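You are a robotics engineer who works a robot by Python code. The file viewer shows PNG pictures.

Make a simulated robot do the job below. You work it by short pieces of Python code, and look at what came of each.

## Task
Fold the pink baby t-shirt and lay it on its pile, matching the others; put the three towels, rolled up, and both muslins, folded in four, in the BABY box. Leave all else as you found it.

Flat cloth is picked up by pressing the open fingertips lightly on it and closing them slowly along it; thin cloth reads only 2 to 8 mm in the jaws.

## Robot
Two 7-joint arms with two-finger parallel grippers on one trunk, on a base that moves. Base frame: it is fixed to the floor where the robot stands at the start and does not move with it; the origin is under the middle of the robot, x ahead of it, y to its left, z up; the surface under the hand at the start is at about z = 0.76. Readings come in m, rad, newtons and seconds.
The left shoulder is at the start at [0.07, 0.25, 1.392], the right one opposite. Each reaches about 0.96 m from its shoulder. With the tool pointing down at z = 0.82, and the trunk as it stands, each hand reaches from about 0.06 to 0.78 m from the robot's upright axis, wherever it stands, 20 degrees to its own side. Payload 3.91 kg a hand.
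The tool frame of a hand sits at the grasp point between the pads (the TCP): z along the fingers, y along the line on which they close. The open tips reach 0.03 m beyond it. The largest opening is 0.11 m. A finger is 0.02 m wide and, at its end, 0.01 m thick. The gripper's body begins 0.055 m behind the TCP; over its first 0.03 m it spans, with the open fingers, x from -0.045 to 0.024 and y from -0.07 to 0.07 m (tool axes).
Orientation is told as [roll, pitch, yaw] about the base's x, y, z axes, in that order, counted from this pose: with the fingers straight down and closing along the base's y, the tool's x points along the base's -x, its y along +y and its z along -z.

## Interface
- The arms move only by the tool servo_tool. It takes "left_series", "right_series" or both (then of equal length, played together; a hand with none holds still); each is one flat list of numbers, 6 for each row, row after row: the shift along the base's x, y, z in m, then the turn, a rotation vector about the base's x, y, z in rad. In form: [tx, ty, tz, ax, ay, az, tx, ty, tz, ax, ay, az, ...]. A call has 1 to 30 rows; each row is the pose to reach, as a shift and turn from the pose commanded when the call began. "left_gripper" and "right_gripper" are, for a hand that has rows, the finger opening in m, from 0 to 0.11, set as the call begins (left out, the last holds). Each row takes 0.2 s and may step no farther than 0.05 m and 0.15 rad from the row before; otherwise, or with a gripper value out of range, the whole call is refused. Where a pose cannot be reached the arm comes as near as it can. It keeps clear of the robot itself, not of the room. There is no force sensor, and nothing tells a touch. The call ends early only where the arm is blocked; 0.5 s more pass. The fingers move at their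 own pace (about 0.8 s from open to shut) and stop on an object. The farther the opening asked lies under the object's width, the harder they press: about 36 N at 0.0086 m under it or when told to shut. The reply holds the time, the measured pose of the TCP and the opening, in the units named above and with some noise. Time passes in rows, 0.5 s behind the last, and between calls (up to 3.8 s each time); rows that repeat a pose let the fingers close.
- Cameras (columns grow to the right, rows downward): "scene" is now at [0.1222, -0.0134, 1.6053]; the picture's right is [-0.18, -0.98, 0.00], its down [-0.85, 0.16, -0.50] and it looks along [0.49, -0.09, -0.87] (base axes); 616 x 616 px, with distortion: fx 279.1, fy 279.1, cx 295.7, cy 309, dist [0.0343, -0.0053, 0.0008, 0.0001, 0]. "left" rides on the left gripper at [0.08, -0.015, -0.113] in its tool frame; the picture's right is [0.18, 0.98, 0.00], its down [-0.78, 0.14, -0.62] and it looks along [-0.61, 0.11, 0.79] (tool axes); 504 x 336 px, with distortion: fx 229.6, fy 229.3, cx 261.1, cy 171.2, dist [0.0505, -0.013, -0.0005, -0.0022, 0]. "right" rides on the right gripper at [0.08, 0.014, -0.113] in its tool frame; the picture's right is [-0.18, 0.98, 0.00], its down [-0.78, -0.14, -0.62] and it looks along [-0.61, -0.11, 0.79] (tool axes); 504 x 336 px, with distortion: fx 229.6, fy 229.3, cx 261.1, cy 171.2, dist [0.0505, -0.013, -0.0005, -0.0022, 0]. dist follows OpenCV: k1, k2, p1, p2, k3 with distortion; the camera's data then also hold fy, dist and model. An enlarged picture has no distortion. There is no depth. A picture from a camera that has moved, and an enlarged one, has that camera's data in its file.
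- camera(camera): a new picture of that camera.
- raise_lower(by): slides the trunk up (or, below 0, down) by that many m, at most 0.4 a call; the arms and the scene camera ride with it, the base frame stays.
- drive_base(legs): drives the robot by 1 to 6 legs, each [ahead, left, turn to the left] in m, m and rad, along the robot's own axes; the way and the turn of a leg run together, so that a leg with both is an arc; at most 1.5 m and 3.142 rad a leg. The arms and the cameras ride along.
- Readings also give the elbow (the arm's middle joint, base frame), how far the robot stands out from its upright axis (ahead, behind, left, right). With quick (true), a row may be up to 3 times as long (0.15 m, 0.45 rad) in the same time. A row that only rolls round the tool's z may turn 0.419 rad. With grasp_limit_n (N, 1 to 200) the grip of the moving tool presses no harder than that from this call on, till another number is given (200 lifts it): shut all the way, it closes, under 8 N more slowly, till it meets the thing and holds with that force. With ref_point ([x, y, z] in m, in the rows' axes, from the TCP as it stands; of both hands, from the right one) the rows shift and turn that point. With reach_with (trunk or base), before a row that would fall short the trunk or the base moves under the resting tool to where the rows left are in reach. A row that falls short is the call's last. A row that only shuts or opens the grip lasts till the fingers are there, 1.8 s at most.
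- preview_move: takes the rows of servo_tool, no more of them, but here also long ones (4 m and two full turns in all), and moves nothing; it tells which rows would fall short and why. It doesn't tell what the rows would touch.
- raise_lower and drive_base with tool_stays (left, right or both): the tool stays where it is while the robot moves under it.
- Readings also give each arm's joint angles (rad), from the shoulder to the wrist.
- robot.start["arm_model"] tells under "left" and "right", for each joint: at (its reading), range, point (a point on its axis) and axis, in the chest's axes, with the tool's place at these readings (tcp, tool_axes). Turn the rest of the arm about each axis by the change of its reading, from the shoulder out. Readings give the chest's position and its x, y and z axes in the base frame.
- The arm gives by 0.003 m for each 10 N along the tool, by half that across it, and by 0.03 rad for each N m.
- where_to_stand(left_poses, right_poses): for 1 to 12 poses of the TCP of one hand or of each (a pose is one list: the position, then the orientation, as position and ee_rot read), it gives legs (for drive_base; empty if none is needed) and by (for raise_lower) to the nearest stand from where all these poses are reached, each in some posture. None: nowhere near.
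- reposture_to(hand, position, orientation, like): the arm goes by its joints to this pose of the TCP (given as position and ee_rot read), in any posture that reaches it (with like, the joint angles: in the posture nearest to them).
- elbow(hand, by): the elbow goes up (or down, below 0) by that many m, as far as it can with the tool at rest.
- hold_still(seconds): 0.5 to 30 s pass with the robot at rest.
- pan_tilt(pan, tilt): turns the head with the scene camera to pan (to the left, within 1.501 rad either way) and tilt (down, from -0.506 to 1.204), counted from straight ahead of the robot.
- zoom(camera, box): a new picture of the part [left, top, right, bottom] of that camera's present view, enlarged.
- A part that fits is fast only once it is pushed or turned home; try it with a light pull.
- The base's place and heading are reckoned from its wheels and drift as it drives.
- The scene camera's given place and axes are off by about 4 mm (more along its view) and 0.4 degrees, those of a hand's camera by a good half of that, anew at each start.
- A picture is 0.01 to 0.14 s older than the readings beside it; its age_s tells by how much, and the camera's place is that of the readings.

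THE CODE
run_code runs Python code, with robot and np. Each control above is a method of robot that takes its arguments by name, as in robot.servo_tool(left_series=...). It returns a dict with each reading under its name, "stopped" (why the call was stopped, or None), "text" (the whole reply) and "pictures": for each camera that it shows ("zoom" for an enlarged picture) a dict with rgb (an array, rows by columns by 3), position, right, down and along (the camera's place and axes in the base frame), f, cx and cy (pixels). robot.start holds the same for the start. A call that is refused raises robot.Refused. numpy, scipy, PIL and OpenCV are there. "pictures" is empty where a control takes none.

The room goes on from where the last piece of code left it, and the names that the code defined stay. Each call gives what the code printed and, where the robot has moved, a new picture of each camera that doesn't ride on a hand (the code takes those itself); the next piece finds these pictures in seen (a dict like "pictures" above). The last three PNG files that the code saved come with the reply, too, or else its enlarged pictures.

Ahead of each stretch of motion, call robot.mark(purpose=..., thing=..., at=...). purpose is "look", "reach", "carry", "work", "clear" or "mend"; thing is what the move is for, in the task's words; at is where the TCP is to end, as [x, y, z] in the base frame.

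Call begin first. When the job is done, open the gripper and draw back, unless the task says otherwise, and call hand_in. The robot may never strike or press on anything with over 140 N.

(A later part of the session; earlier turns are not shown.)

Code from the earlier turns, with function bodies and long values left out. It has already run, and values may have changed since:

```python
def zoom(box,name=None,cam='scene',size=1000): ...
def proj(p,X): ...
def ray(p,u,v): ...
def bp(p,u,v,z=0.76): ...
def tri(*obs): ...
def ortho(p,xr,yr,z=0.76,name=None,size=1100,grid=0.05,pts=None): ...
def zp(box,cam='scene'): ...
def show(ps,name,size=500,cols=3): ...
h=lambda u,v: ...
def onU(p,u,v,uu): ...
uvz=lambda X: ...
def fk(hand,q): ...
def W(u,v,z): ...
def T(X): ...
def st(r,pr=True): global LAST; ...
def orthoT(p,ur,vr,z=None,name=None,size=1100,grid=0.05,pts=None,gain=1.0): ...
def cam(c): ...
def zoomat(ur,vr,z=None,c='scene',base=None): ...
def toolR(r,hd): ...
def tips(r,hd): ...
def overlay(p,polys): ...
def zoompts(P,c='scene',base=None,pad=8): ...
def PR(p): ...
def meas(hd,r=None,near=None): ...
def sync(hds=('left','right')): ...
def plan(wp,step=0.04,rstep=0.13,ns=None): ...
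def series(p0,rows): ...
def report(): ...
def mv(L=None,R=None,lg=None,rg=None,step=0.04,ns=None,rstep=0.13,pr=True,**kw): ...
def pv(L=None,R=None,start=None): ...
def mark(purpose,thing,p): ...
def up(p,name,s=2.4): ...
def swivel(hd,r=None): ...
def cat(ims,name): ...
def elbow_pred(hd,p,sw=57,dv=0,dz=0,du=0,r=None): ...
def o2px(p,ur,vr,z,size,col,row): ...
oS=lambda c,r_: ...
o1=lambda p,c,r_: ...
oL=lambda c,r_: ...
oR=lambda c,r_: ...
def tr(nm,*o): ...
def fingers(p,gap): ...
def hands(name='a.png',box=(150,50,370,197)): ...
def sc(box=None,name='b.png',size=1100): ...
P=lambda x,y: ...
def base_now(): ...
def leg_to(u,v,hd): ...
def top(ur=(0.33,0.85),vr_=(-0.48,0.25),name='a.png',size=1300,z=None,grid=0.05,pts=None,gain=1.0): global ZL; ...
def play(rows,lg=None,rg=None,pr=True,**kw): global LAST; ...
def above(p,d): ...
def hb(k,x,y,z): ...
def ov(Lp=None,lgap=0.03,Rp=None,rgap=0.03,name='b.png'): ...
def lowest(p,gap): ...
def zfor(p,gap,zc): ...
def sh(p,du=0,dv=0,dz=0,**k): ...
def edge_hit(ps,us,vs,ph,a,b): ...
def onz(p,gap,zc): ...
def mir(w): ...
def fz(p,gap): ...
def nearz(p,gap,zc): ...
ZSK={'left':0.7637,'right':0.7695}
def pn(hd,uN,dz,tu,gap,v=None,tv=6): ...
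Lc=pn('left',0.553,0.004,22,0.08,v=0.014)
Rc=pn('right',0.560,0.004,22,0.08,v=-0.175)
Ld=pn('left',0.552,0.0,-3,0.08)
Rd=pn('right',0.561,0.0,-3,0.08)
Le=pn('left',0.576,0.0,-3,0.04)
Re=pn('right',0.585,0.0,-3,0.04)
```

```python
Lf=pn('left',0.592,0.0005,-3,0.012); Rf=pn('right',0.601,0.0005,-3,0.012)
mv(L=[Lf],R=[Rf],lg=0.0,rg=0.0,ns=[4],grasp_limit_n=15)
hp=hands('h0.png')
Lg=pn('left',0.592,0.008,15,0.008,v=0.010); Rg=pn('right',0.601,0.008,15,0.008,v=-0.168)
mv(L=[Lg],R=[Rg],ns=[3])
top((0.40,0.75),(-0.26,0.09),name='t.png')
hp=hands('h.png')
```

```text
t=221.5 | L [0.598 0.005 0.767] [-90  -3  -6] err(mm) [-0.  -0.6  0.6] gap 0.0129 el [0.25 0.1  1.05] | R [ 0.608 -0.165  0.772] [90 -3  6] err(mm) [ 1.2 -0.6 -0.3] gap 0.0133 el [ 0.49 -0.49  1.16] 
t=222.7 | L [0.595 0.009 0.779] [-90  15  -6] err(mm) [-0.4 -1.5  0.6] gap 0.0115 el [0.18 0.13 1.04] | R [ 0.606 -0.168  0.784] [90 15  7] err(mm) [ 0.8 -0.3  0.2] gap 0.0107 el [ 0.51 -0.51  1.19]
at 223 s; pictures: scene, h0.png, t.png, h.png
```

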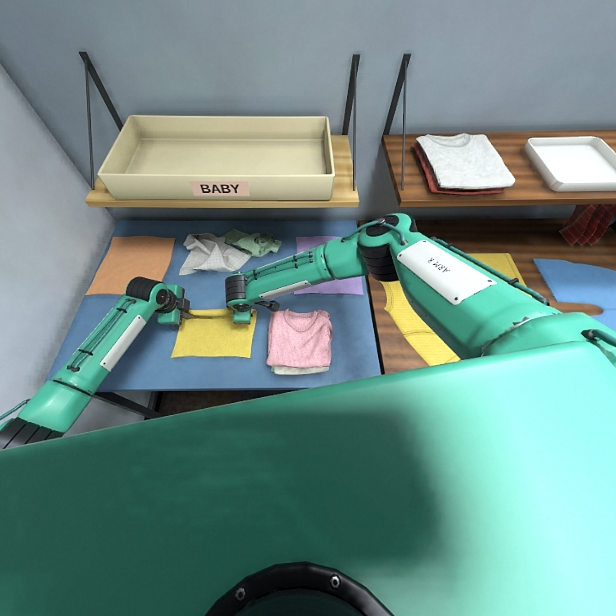

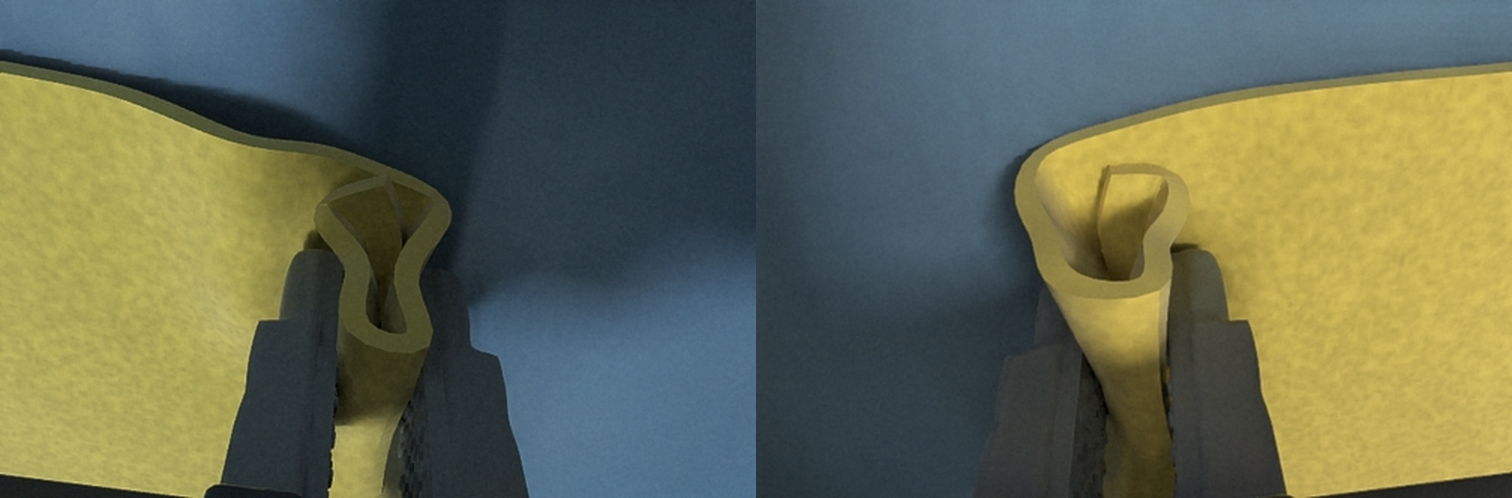

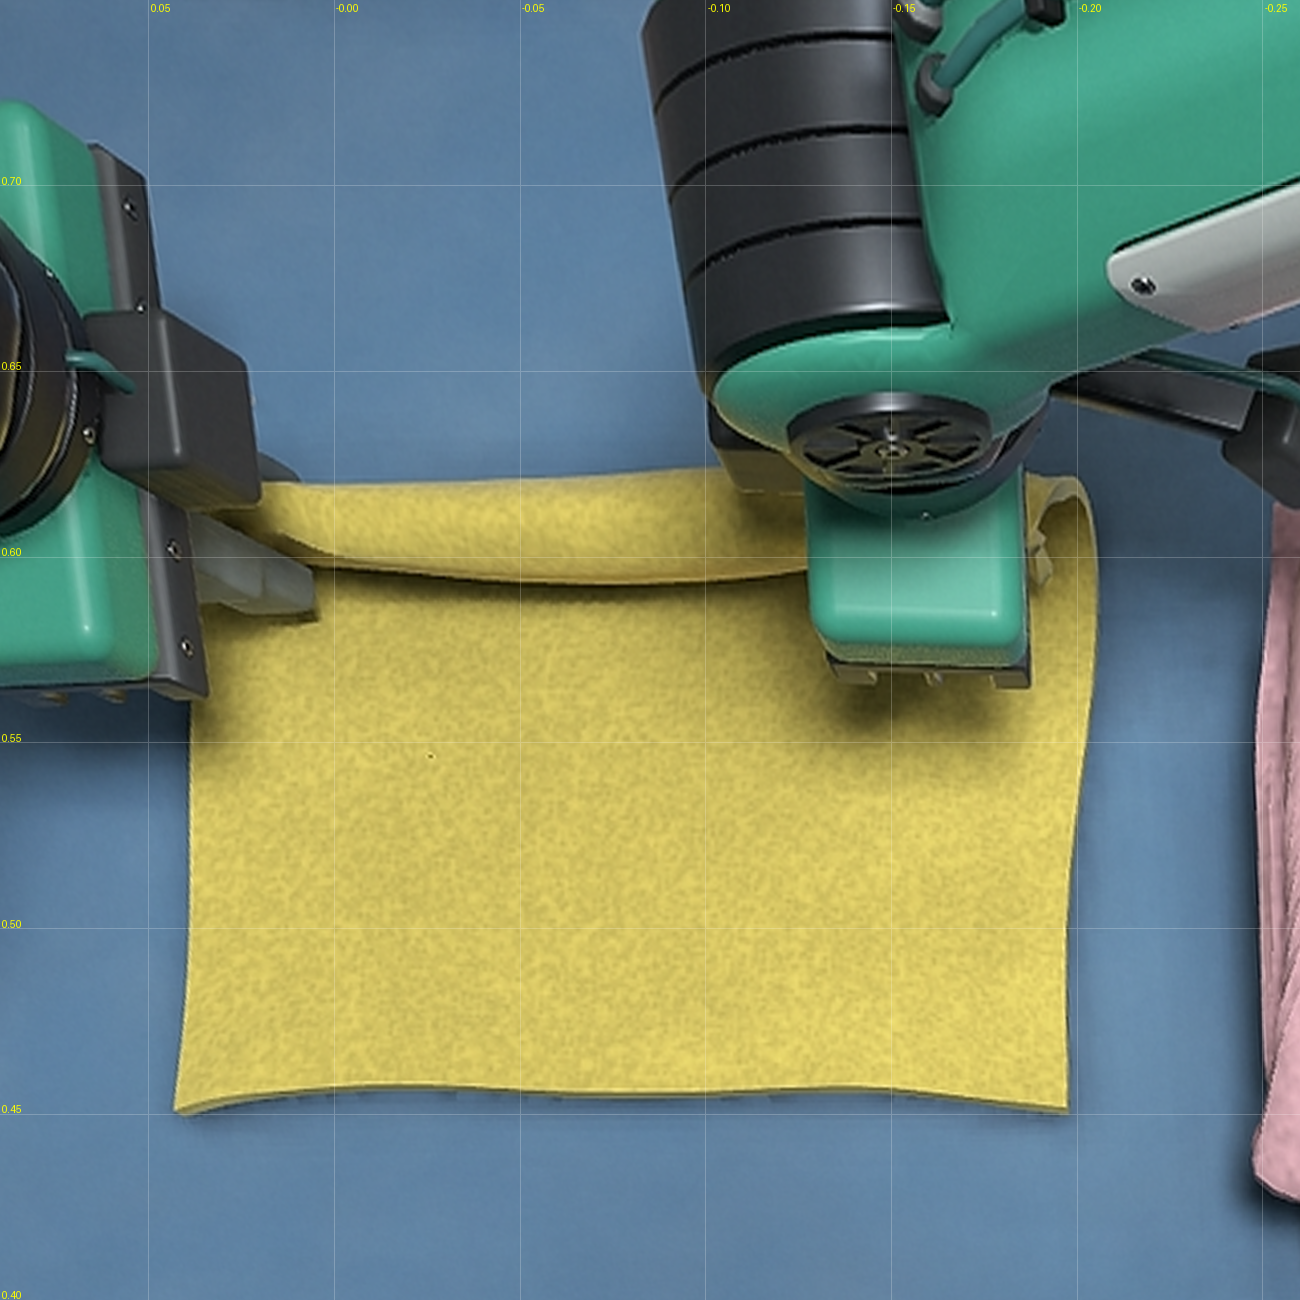

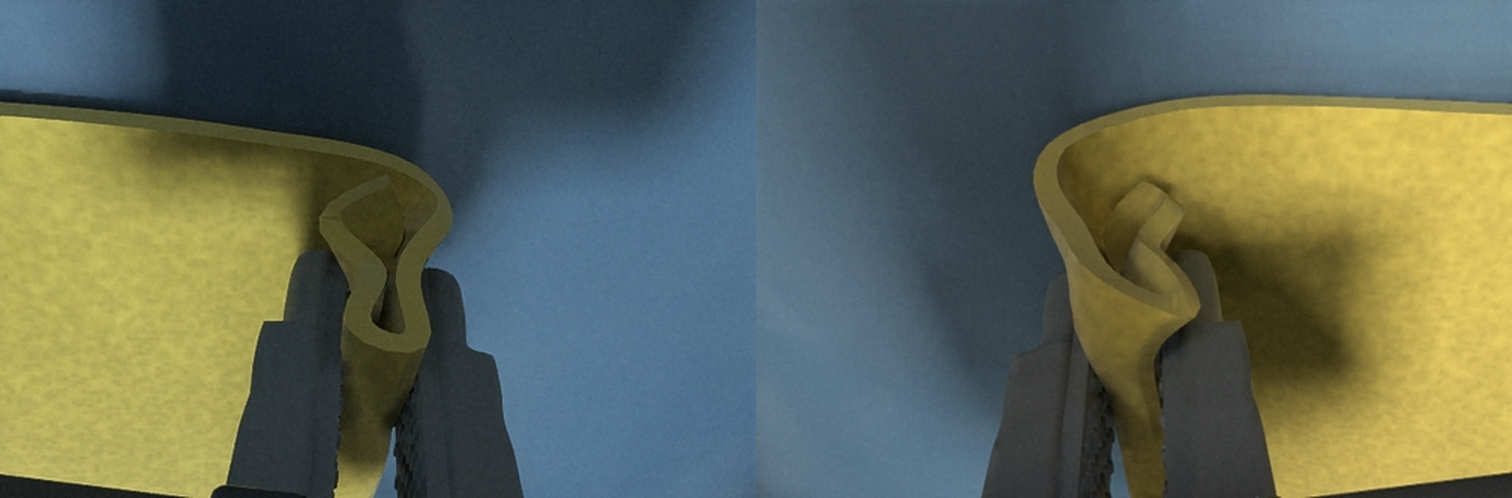

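```python
Lh=pn('left',0.587,0.008,35,0.011,v=0.010); Rh=pn('right',0.595,0.008,35,0.011,v=-0.168)
Li=pn('left',0.580,0.011,52,0.011,v=0.009); Ri=pn('right',0.588,0.011,52,0.011,v=-0.167)
mv(L=[Lh,Li],R=[Rh,Ri],ns=[3,3])
top((0.40,0.75),(-0.26,0.09),name='t.png')
hp=hands('h.png')
```

```text
t=224.4 | L [0.583 0.009 0.79 ] [-90  52  -6] err(mm) [-0.2  0.   1.3] gap 0.0081 el [0.06 0.12 1.01] | R [ 0.592 -0.168  0.795] [90 52  6] err(mm) [ 0.3 -0.8  0.4] gap 0.0111 el [ 0.48 -0.47  1.16]
at 224 s; pictures: scene, t.png, h.png
```

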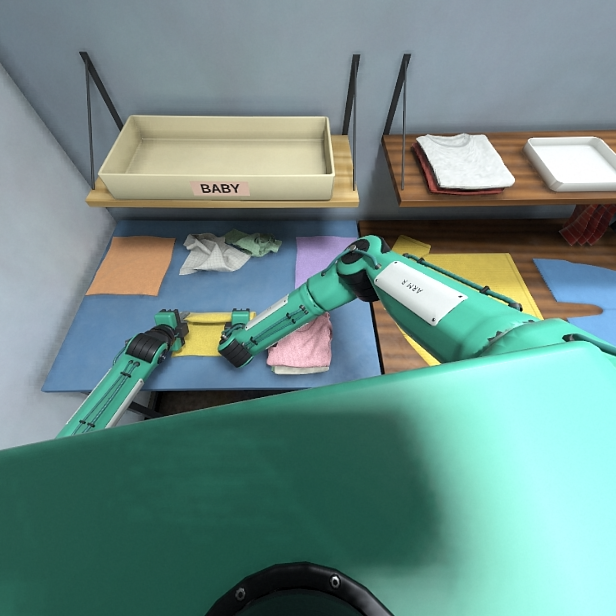

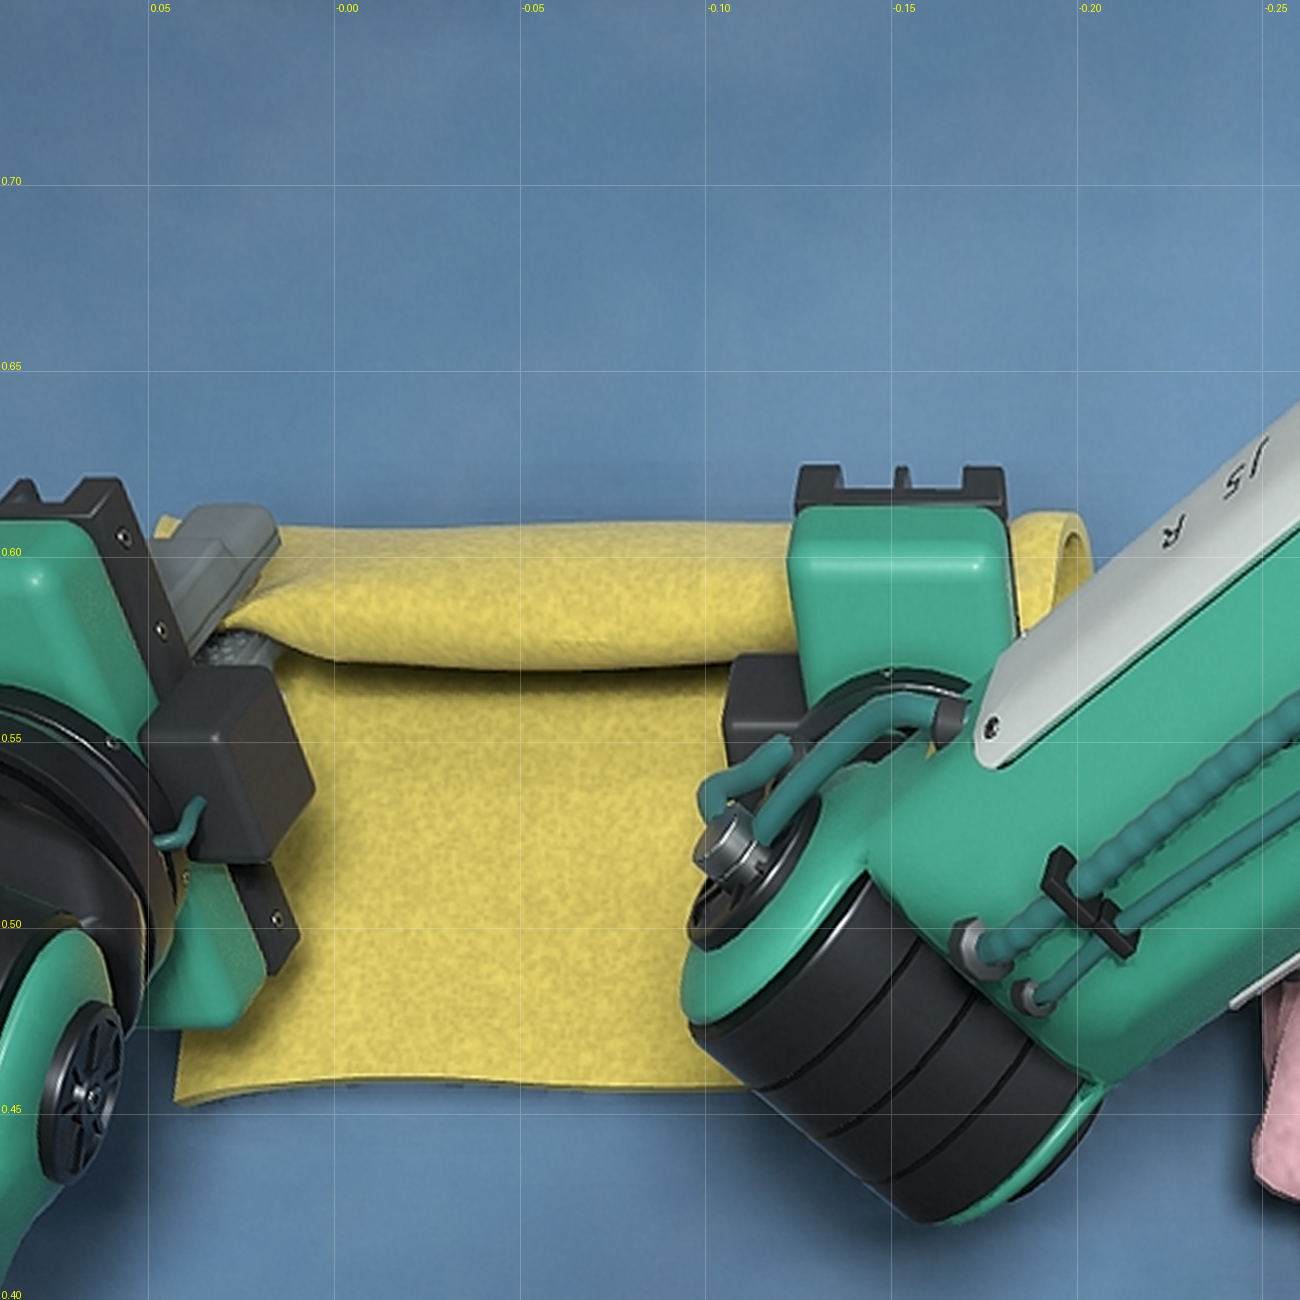

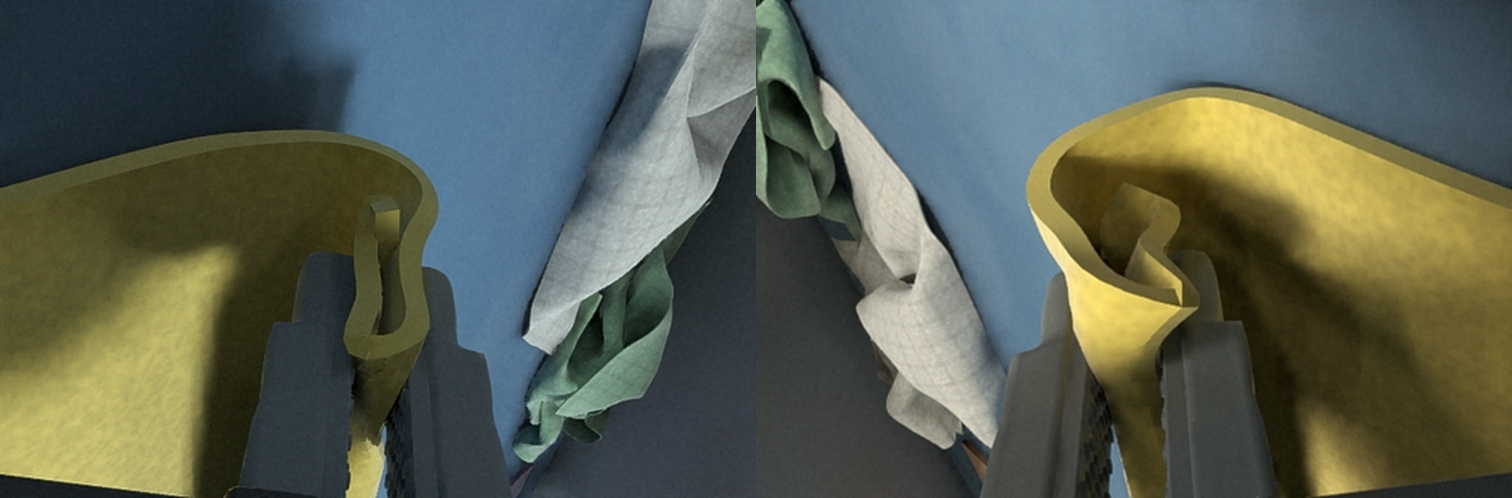

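```python
VV={'left':0.008,'right':-0.168}
Lb=pn('left',0.568,0.003,46,0.038); Rb=pn('right',0.576,0.003,46,0.038)
Lc=pn('left',0.555,0.007,28,0.038); Rc=pn('right',0.563,0.007,28,0.038)
mv(L=[Lb,Lc],R=[Rb,Rc],lg=0.038,rg=0.038,ns=[2,3])
top((0.40,0.75),(-0.26,0.09),name='t.png')
hp=hands('h.png')
```

```text
t=226.0 | L [0.571 0.008 0.789] [-90  28  -6] err(mm) [-0.9 -0.2  1.6] gap 0.0381 el [0.12 0.14 1.03] | R [ 0.58  -0.169  0.793] [90 28  6] err(mm) [ 0.1 -1.1  0.2] gap 0.0381 el [ 0.5  -0.51  1.18]
at 226 s; pictures: scene, t.png, h.png
```

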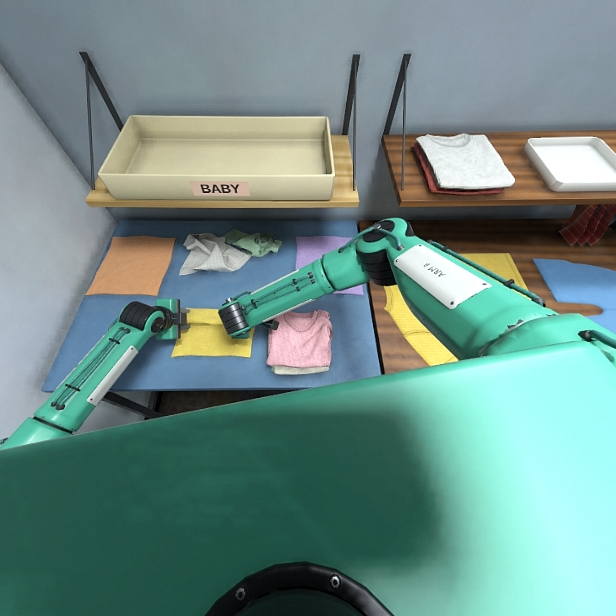

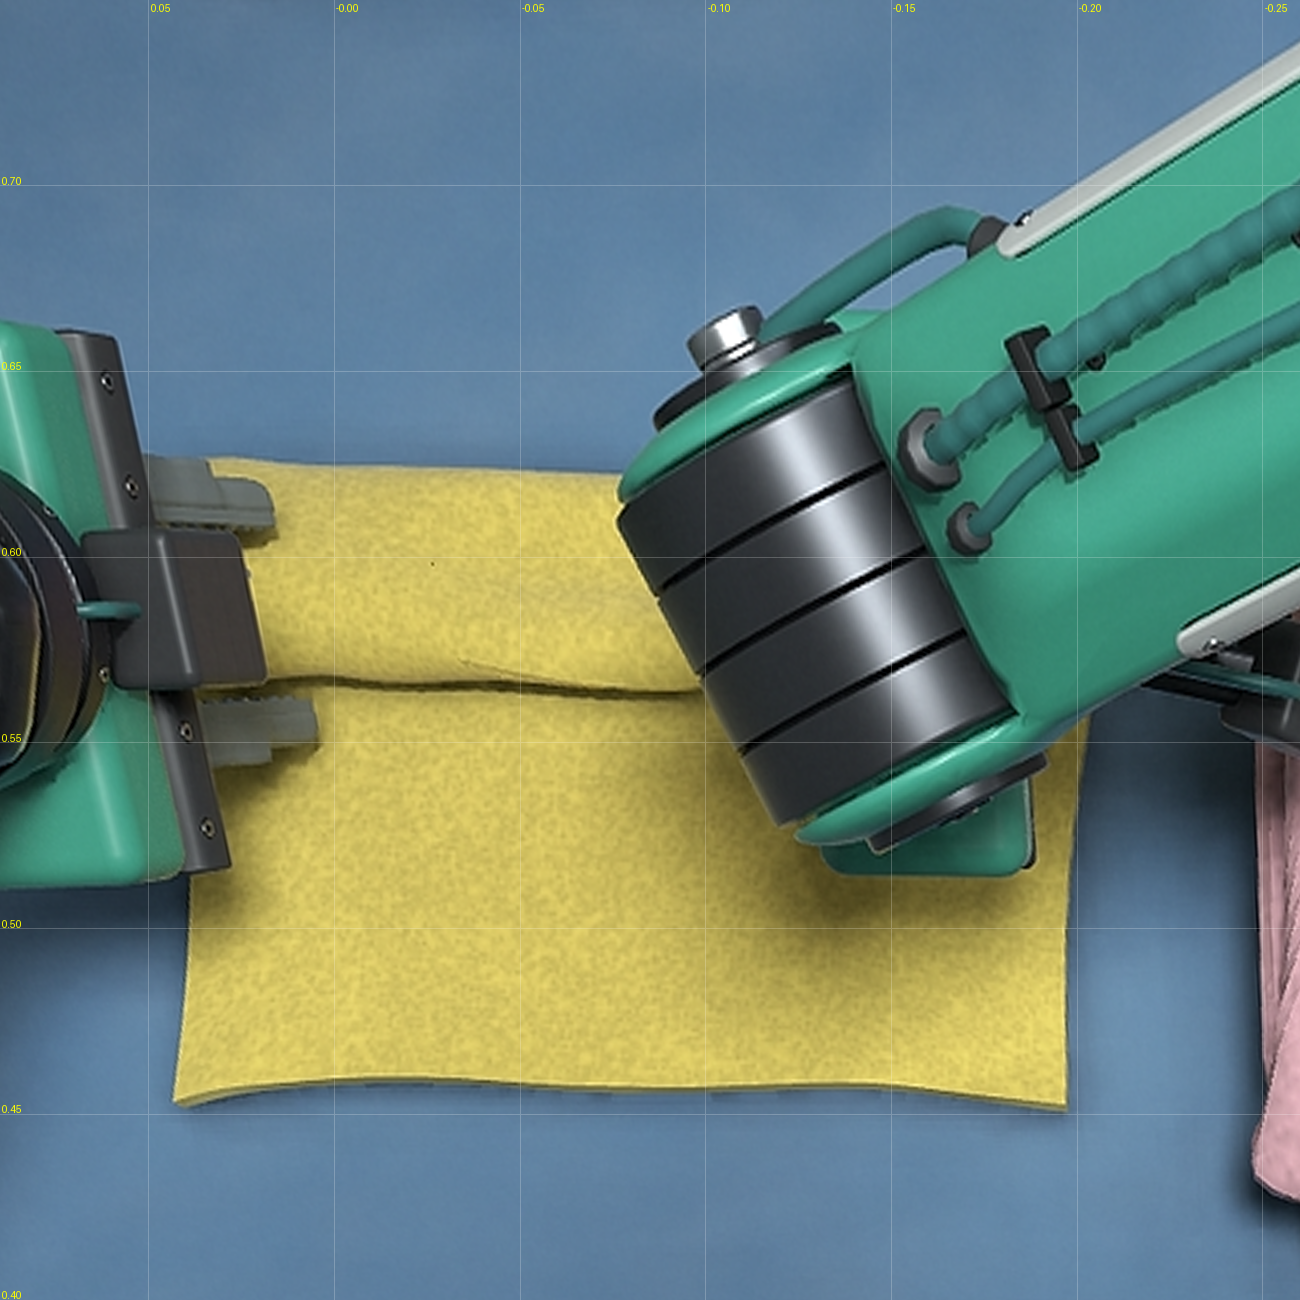

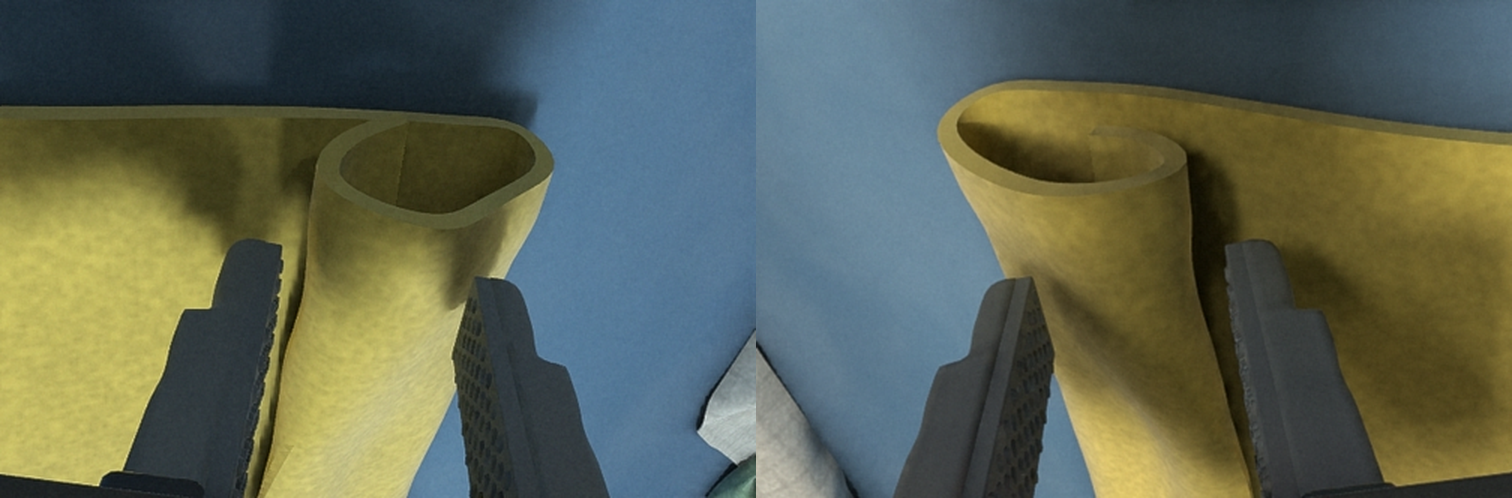

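```python
print('crease L',hb(0,553,165,0.768),'R',hb(1,938,135,0.772))
La=pn('left',0.575,0.028,15,0.034); Ra=pn('right',0.583,0.028,15,0.034)
Lb=pn('left',0.606,0.024,0,0.034); Rb=pn('right',0.613,0.024,0,0.034)
Lc=pn('left',0.611,0.009,-6,0.034); Rc=pn('right',0.619,0.009,-6,0.034)
print(pv(L=[La,Lb,Lc],R=[Ra,Rb,Rc])[:300])
mark('reach','yellow towel',Lc)
mv(L=[La,Lb,Lc],R=[Ra,Rb,Rc],lg=0.034,rg=0.034,ns=[2,2,2])
hp=hands('h.png')
```

```text
crease L [0.62426156 0.02611572 0.768     ] R [ 0.63937647 -0.19268174  0.772     ]
every row is in reach
every row is in reach
t=227.7 | L [0.628 0.008 0.775] [-90  -6  -6] err(mm) [-0.3 -0.2  1.1] gap 0.0340 el [0.29 0.08 1.07] | R [ 0.637 -0.169  0.78 ] [90 -6  6] err(mm) [ 0.8 -0.7 -0.1] gap 0.0340 el [ 0.49 -0.48  1.16]
at 228 s; pictures: scene, h.png
```

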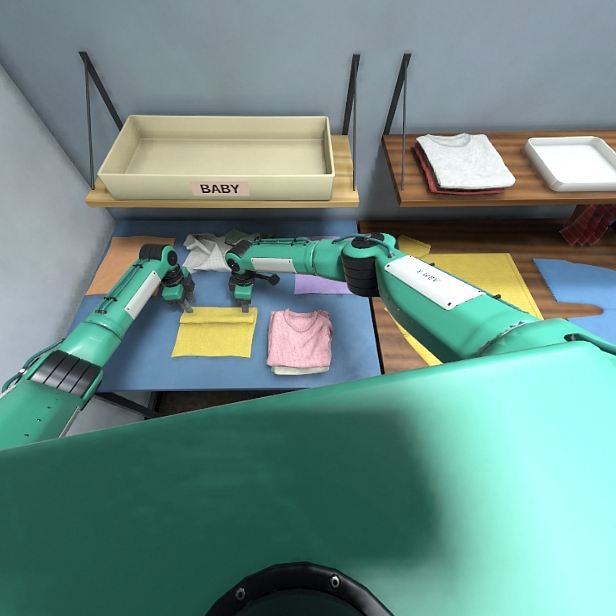

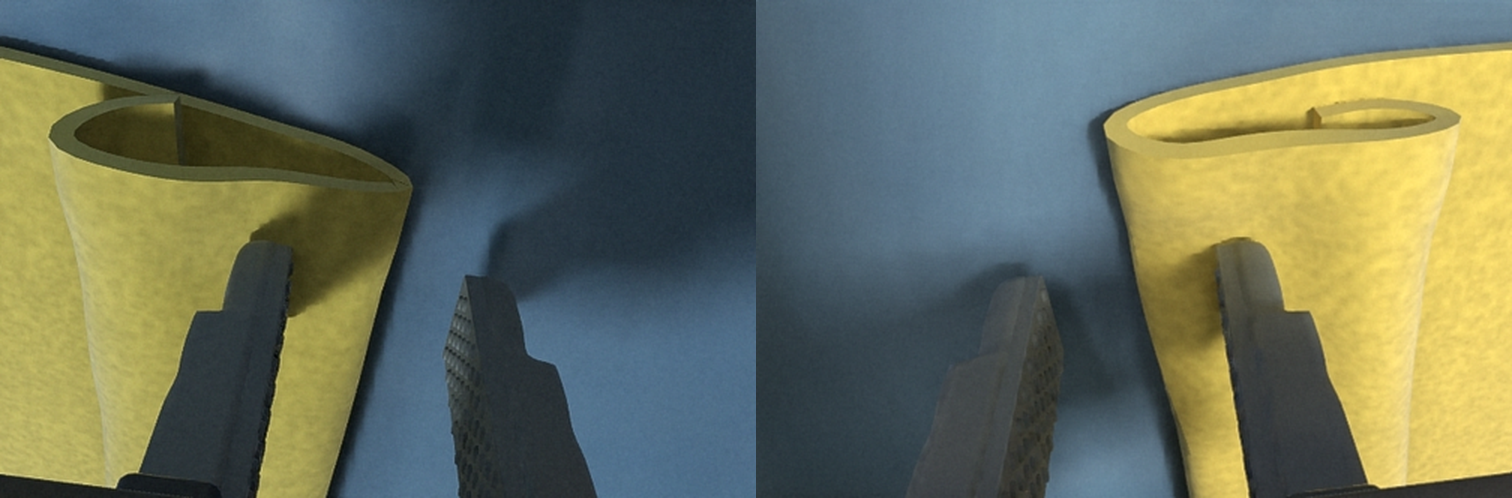

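```python
Ld=pn('left',0.571,0.009,-6,0.034); Rd=pn('right',0.579,0.009,-6,0.034)
mark('work','yellow towel',Ld)
mv(L=[Ld],R=[Rd],ns=[5])
top((0.40,0.75),(-0.26,0.09),name='t.png')
hp=hands('h.png')
```

```text
t=229.0 | L [0.587 0.007 0.775] [-90  -6  -6] err(mm) [-0.7 -1.1  1.5] gap 0.0340 el [0.25 0.1  1.06] | R [ 0.597 -0.169  0.78 ] [90 -6  6] err(mm) [ 0.6 -0.7 -0.1] gap 0.0340 el [ 0.49 -0.5   1.17]
at 229 s; pictures: scene, t.png, h.png
```

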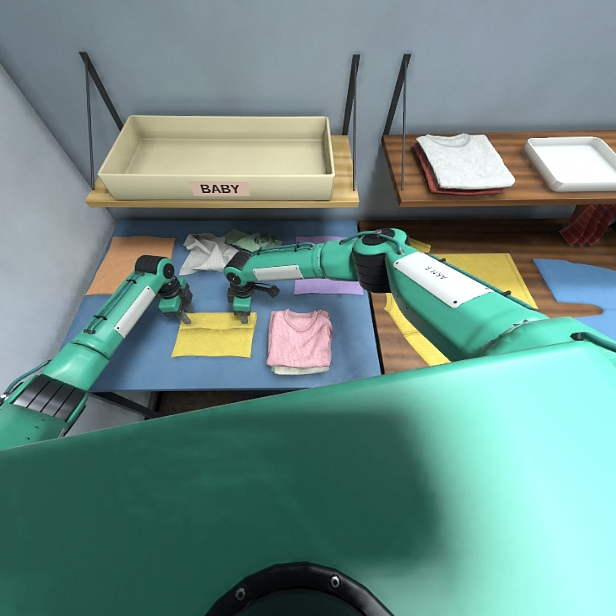

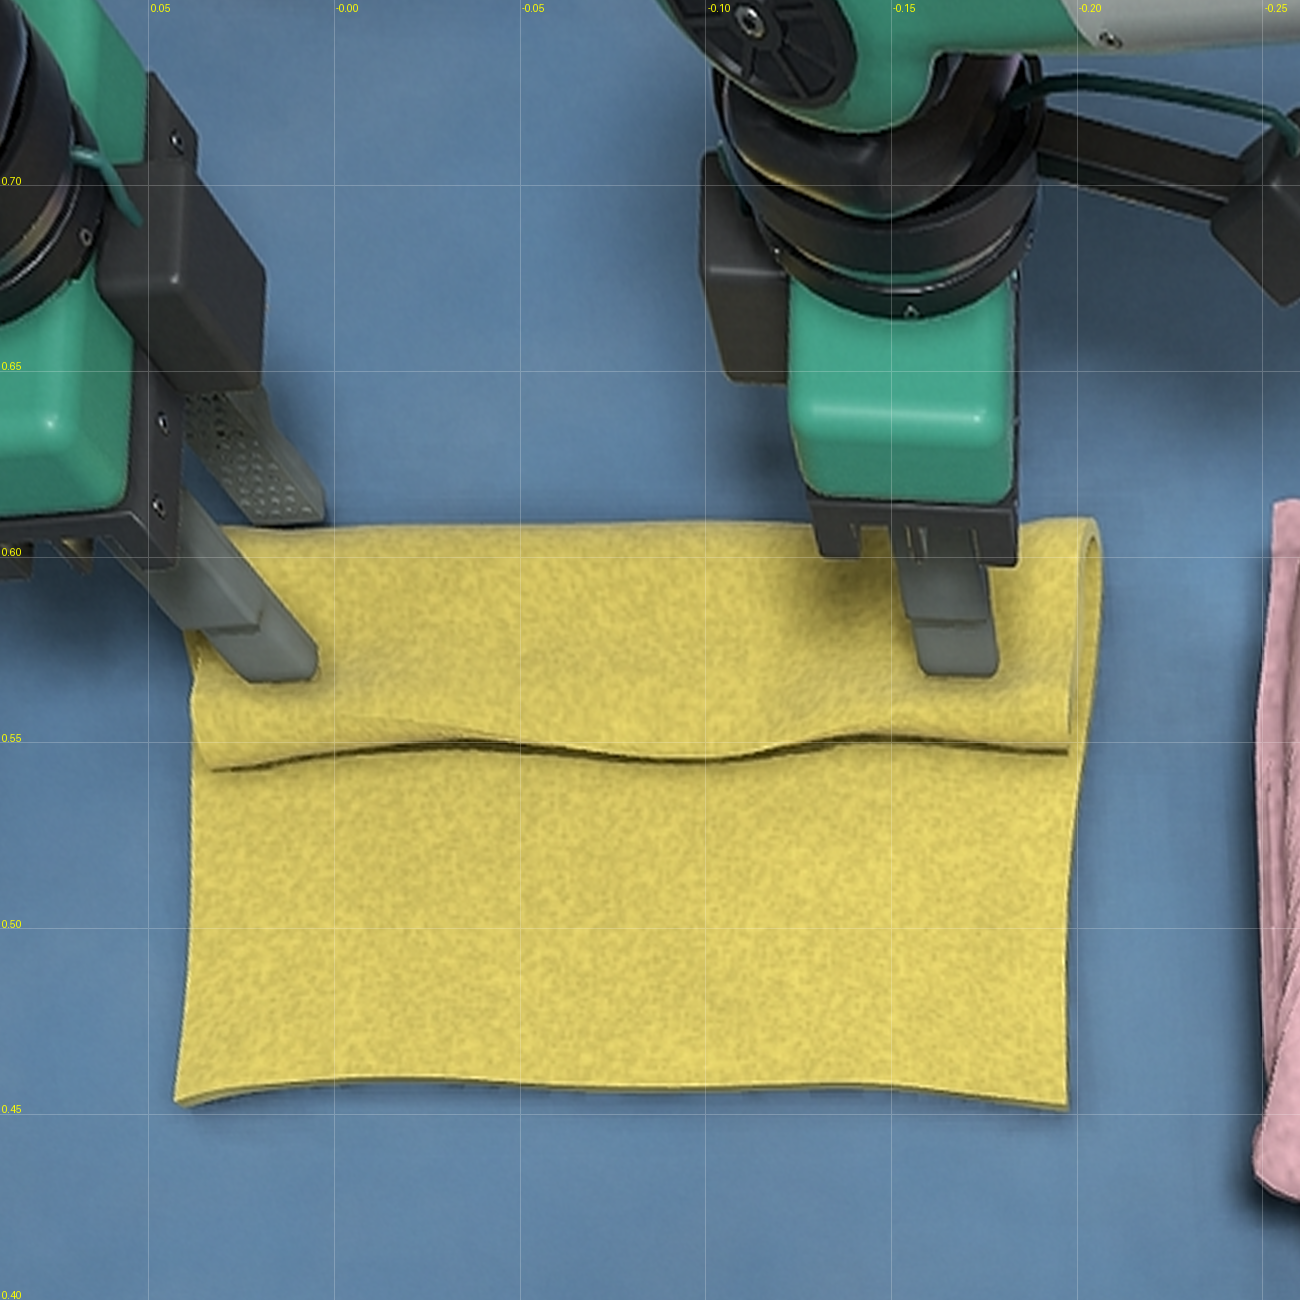

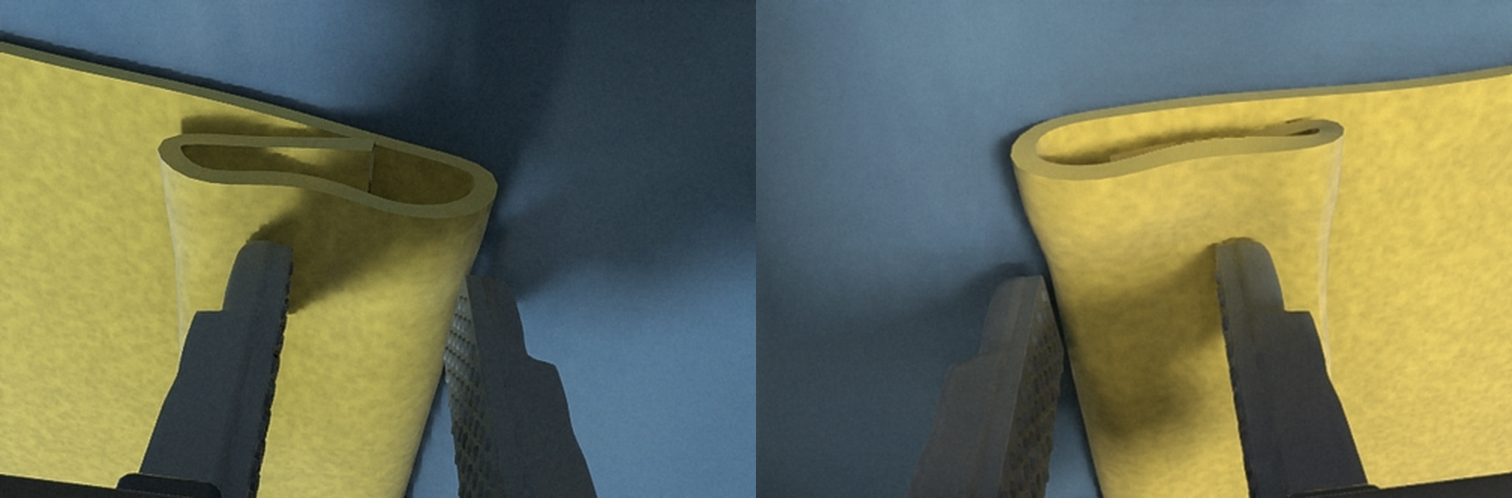

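```python
def pf(hd,uF,dz,tu,gap,v=None,tv=6):
    # pose by the far fingertip: inner corner at uF, its lowest corner dz above the skim height
    s=-1 if hd=='left' else 1
    p=np.array([uF-gap/2*np.cos(np.radians(tu)),VV[hd] if v is None else v,0.78,90*s,tu,tv*s],float)
    F=np.array(fingers(p,gap)); uu=[np.mean([T(c)[0] for c in f]) for f in F]
    far=F[int(np.argmax(uu))]
    p[2]+=ZSK[hd]+dz-far[:,2].min()
    return p
OU={'left':0.0,'right':0.008}
def both(f,u,dz,tu,gap,**k): return f('left',u,dz,tu,gap,**k), f('right',u+OU['right'],dz,tu,gap,**k)
w=[both(pn,0.565,0.009,8,0.034),both(pn,0.535,0.009,6,0.034),both(pf,0.555,0.012,0,0.034),both(pf,0.525,0.013,-3,0.034)]
mv(L=[a for a,b in w],R=[b for a,b in w],ns=[2,3,2,3])
top((0.40,0.75),(-0.26,0.09),name='t.png')
hp=hands('h.png')
```

```text
t=231.6 | L [0.507 0.007 0.781] [-90  -3  -6] err(mm) [-0.6 -0.6  1.6] gap 0.0340 el [0.17 0.14 1.05] | R [ 0.517 -0.169  0.785] [90 -3  6] err(mm) [ 0.6 -1.   0. ] gap 0.0340 el [ 0.5  -0.52  1.18]
at 232 s; pictures: scene, t.png, h.png
```

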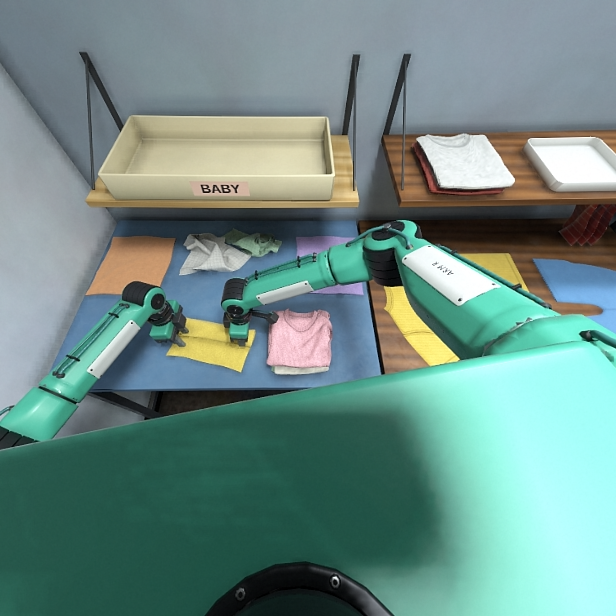

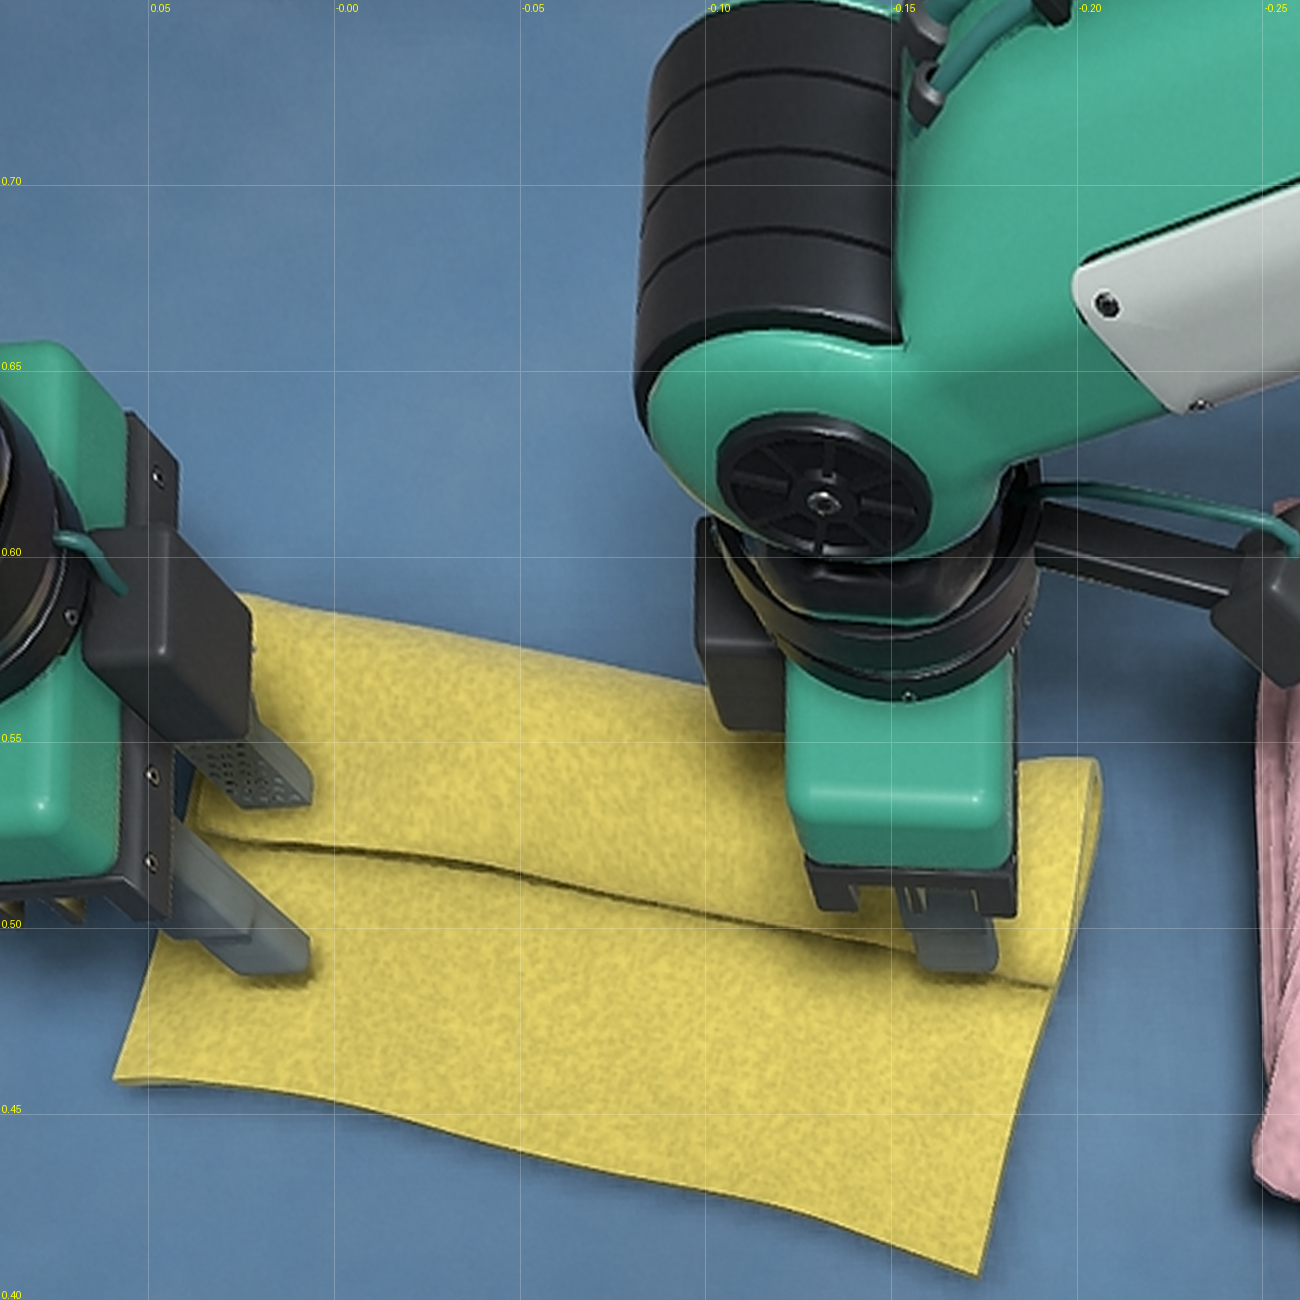

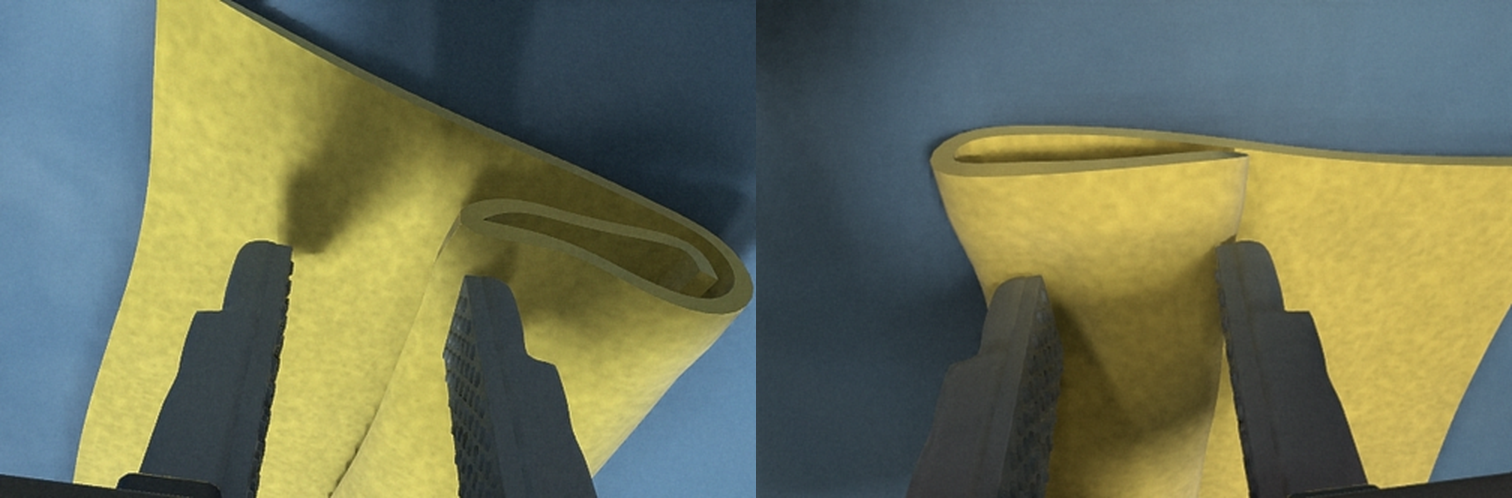

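```python
def rs(p,d):
    p=np.array(p,float); p[3]+=d; return p
Lw=[rs(pf('left',0.526,0.016,-3,0.034,v=0.006),-5), rs(pf('left',0.527,0.009,-5,0.034,v=0.006),-8), rs(pf('left',0.582,0.009,-5,0.034,v=0.002),-8)]
Rw=[rs(pf('right',0.520,0.019,-3,0.034,v=-0.166),-5), rs(pf('right',0.506,0.0095,-5,0.034,v=-0.162),-8), rs(pf('right',0.561,0.0095,-5,0.034,v=-0.168),-8)]
mark('mend','yellow towel',Lw[-1])
mv(L=Lw,R=Rw,ns=[1,2,6])
top((0.38,0.73),(-0.26,0.09),name='t.png')
hp=hands('h.png')
```

```text
t=233.9 | L [0.565 0.002 0.777] [-98  -5  -6] err(mm) [-0.  -0.2  1. ] gap 0.0340 el [0.23 0.12 1.05] | R [ 0.545 -0.169  0.783] [82 -5  6] err(mm) [ 0.9 -1.   0.5] gap 0.0340 el [ 0.5  -0.52  1.17]
at 234 s; pictures: scene, t.png, h.png
```

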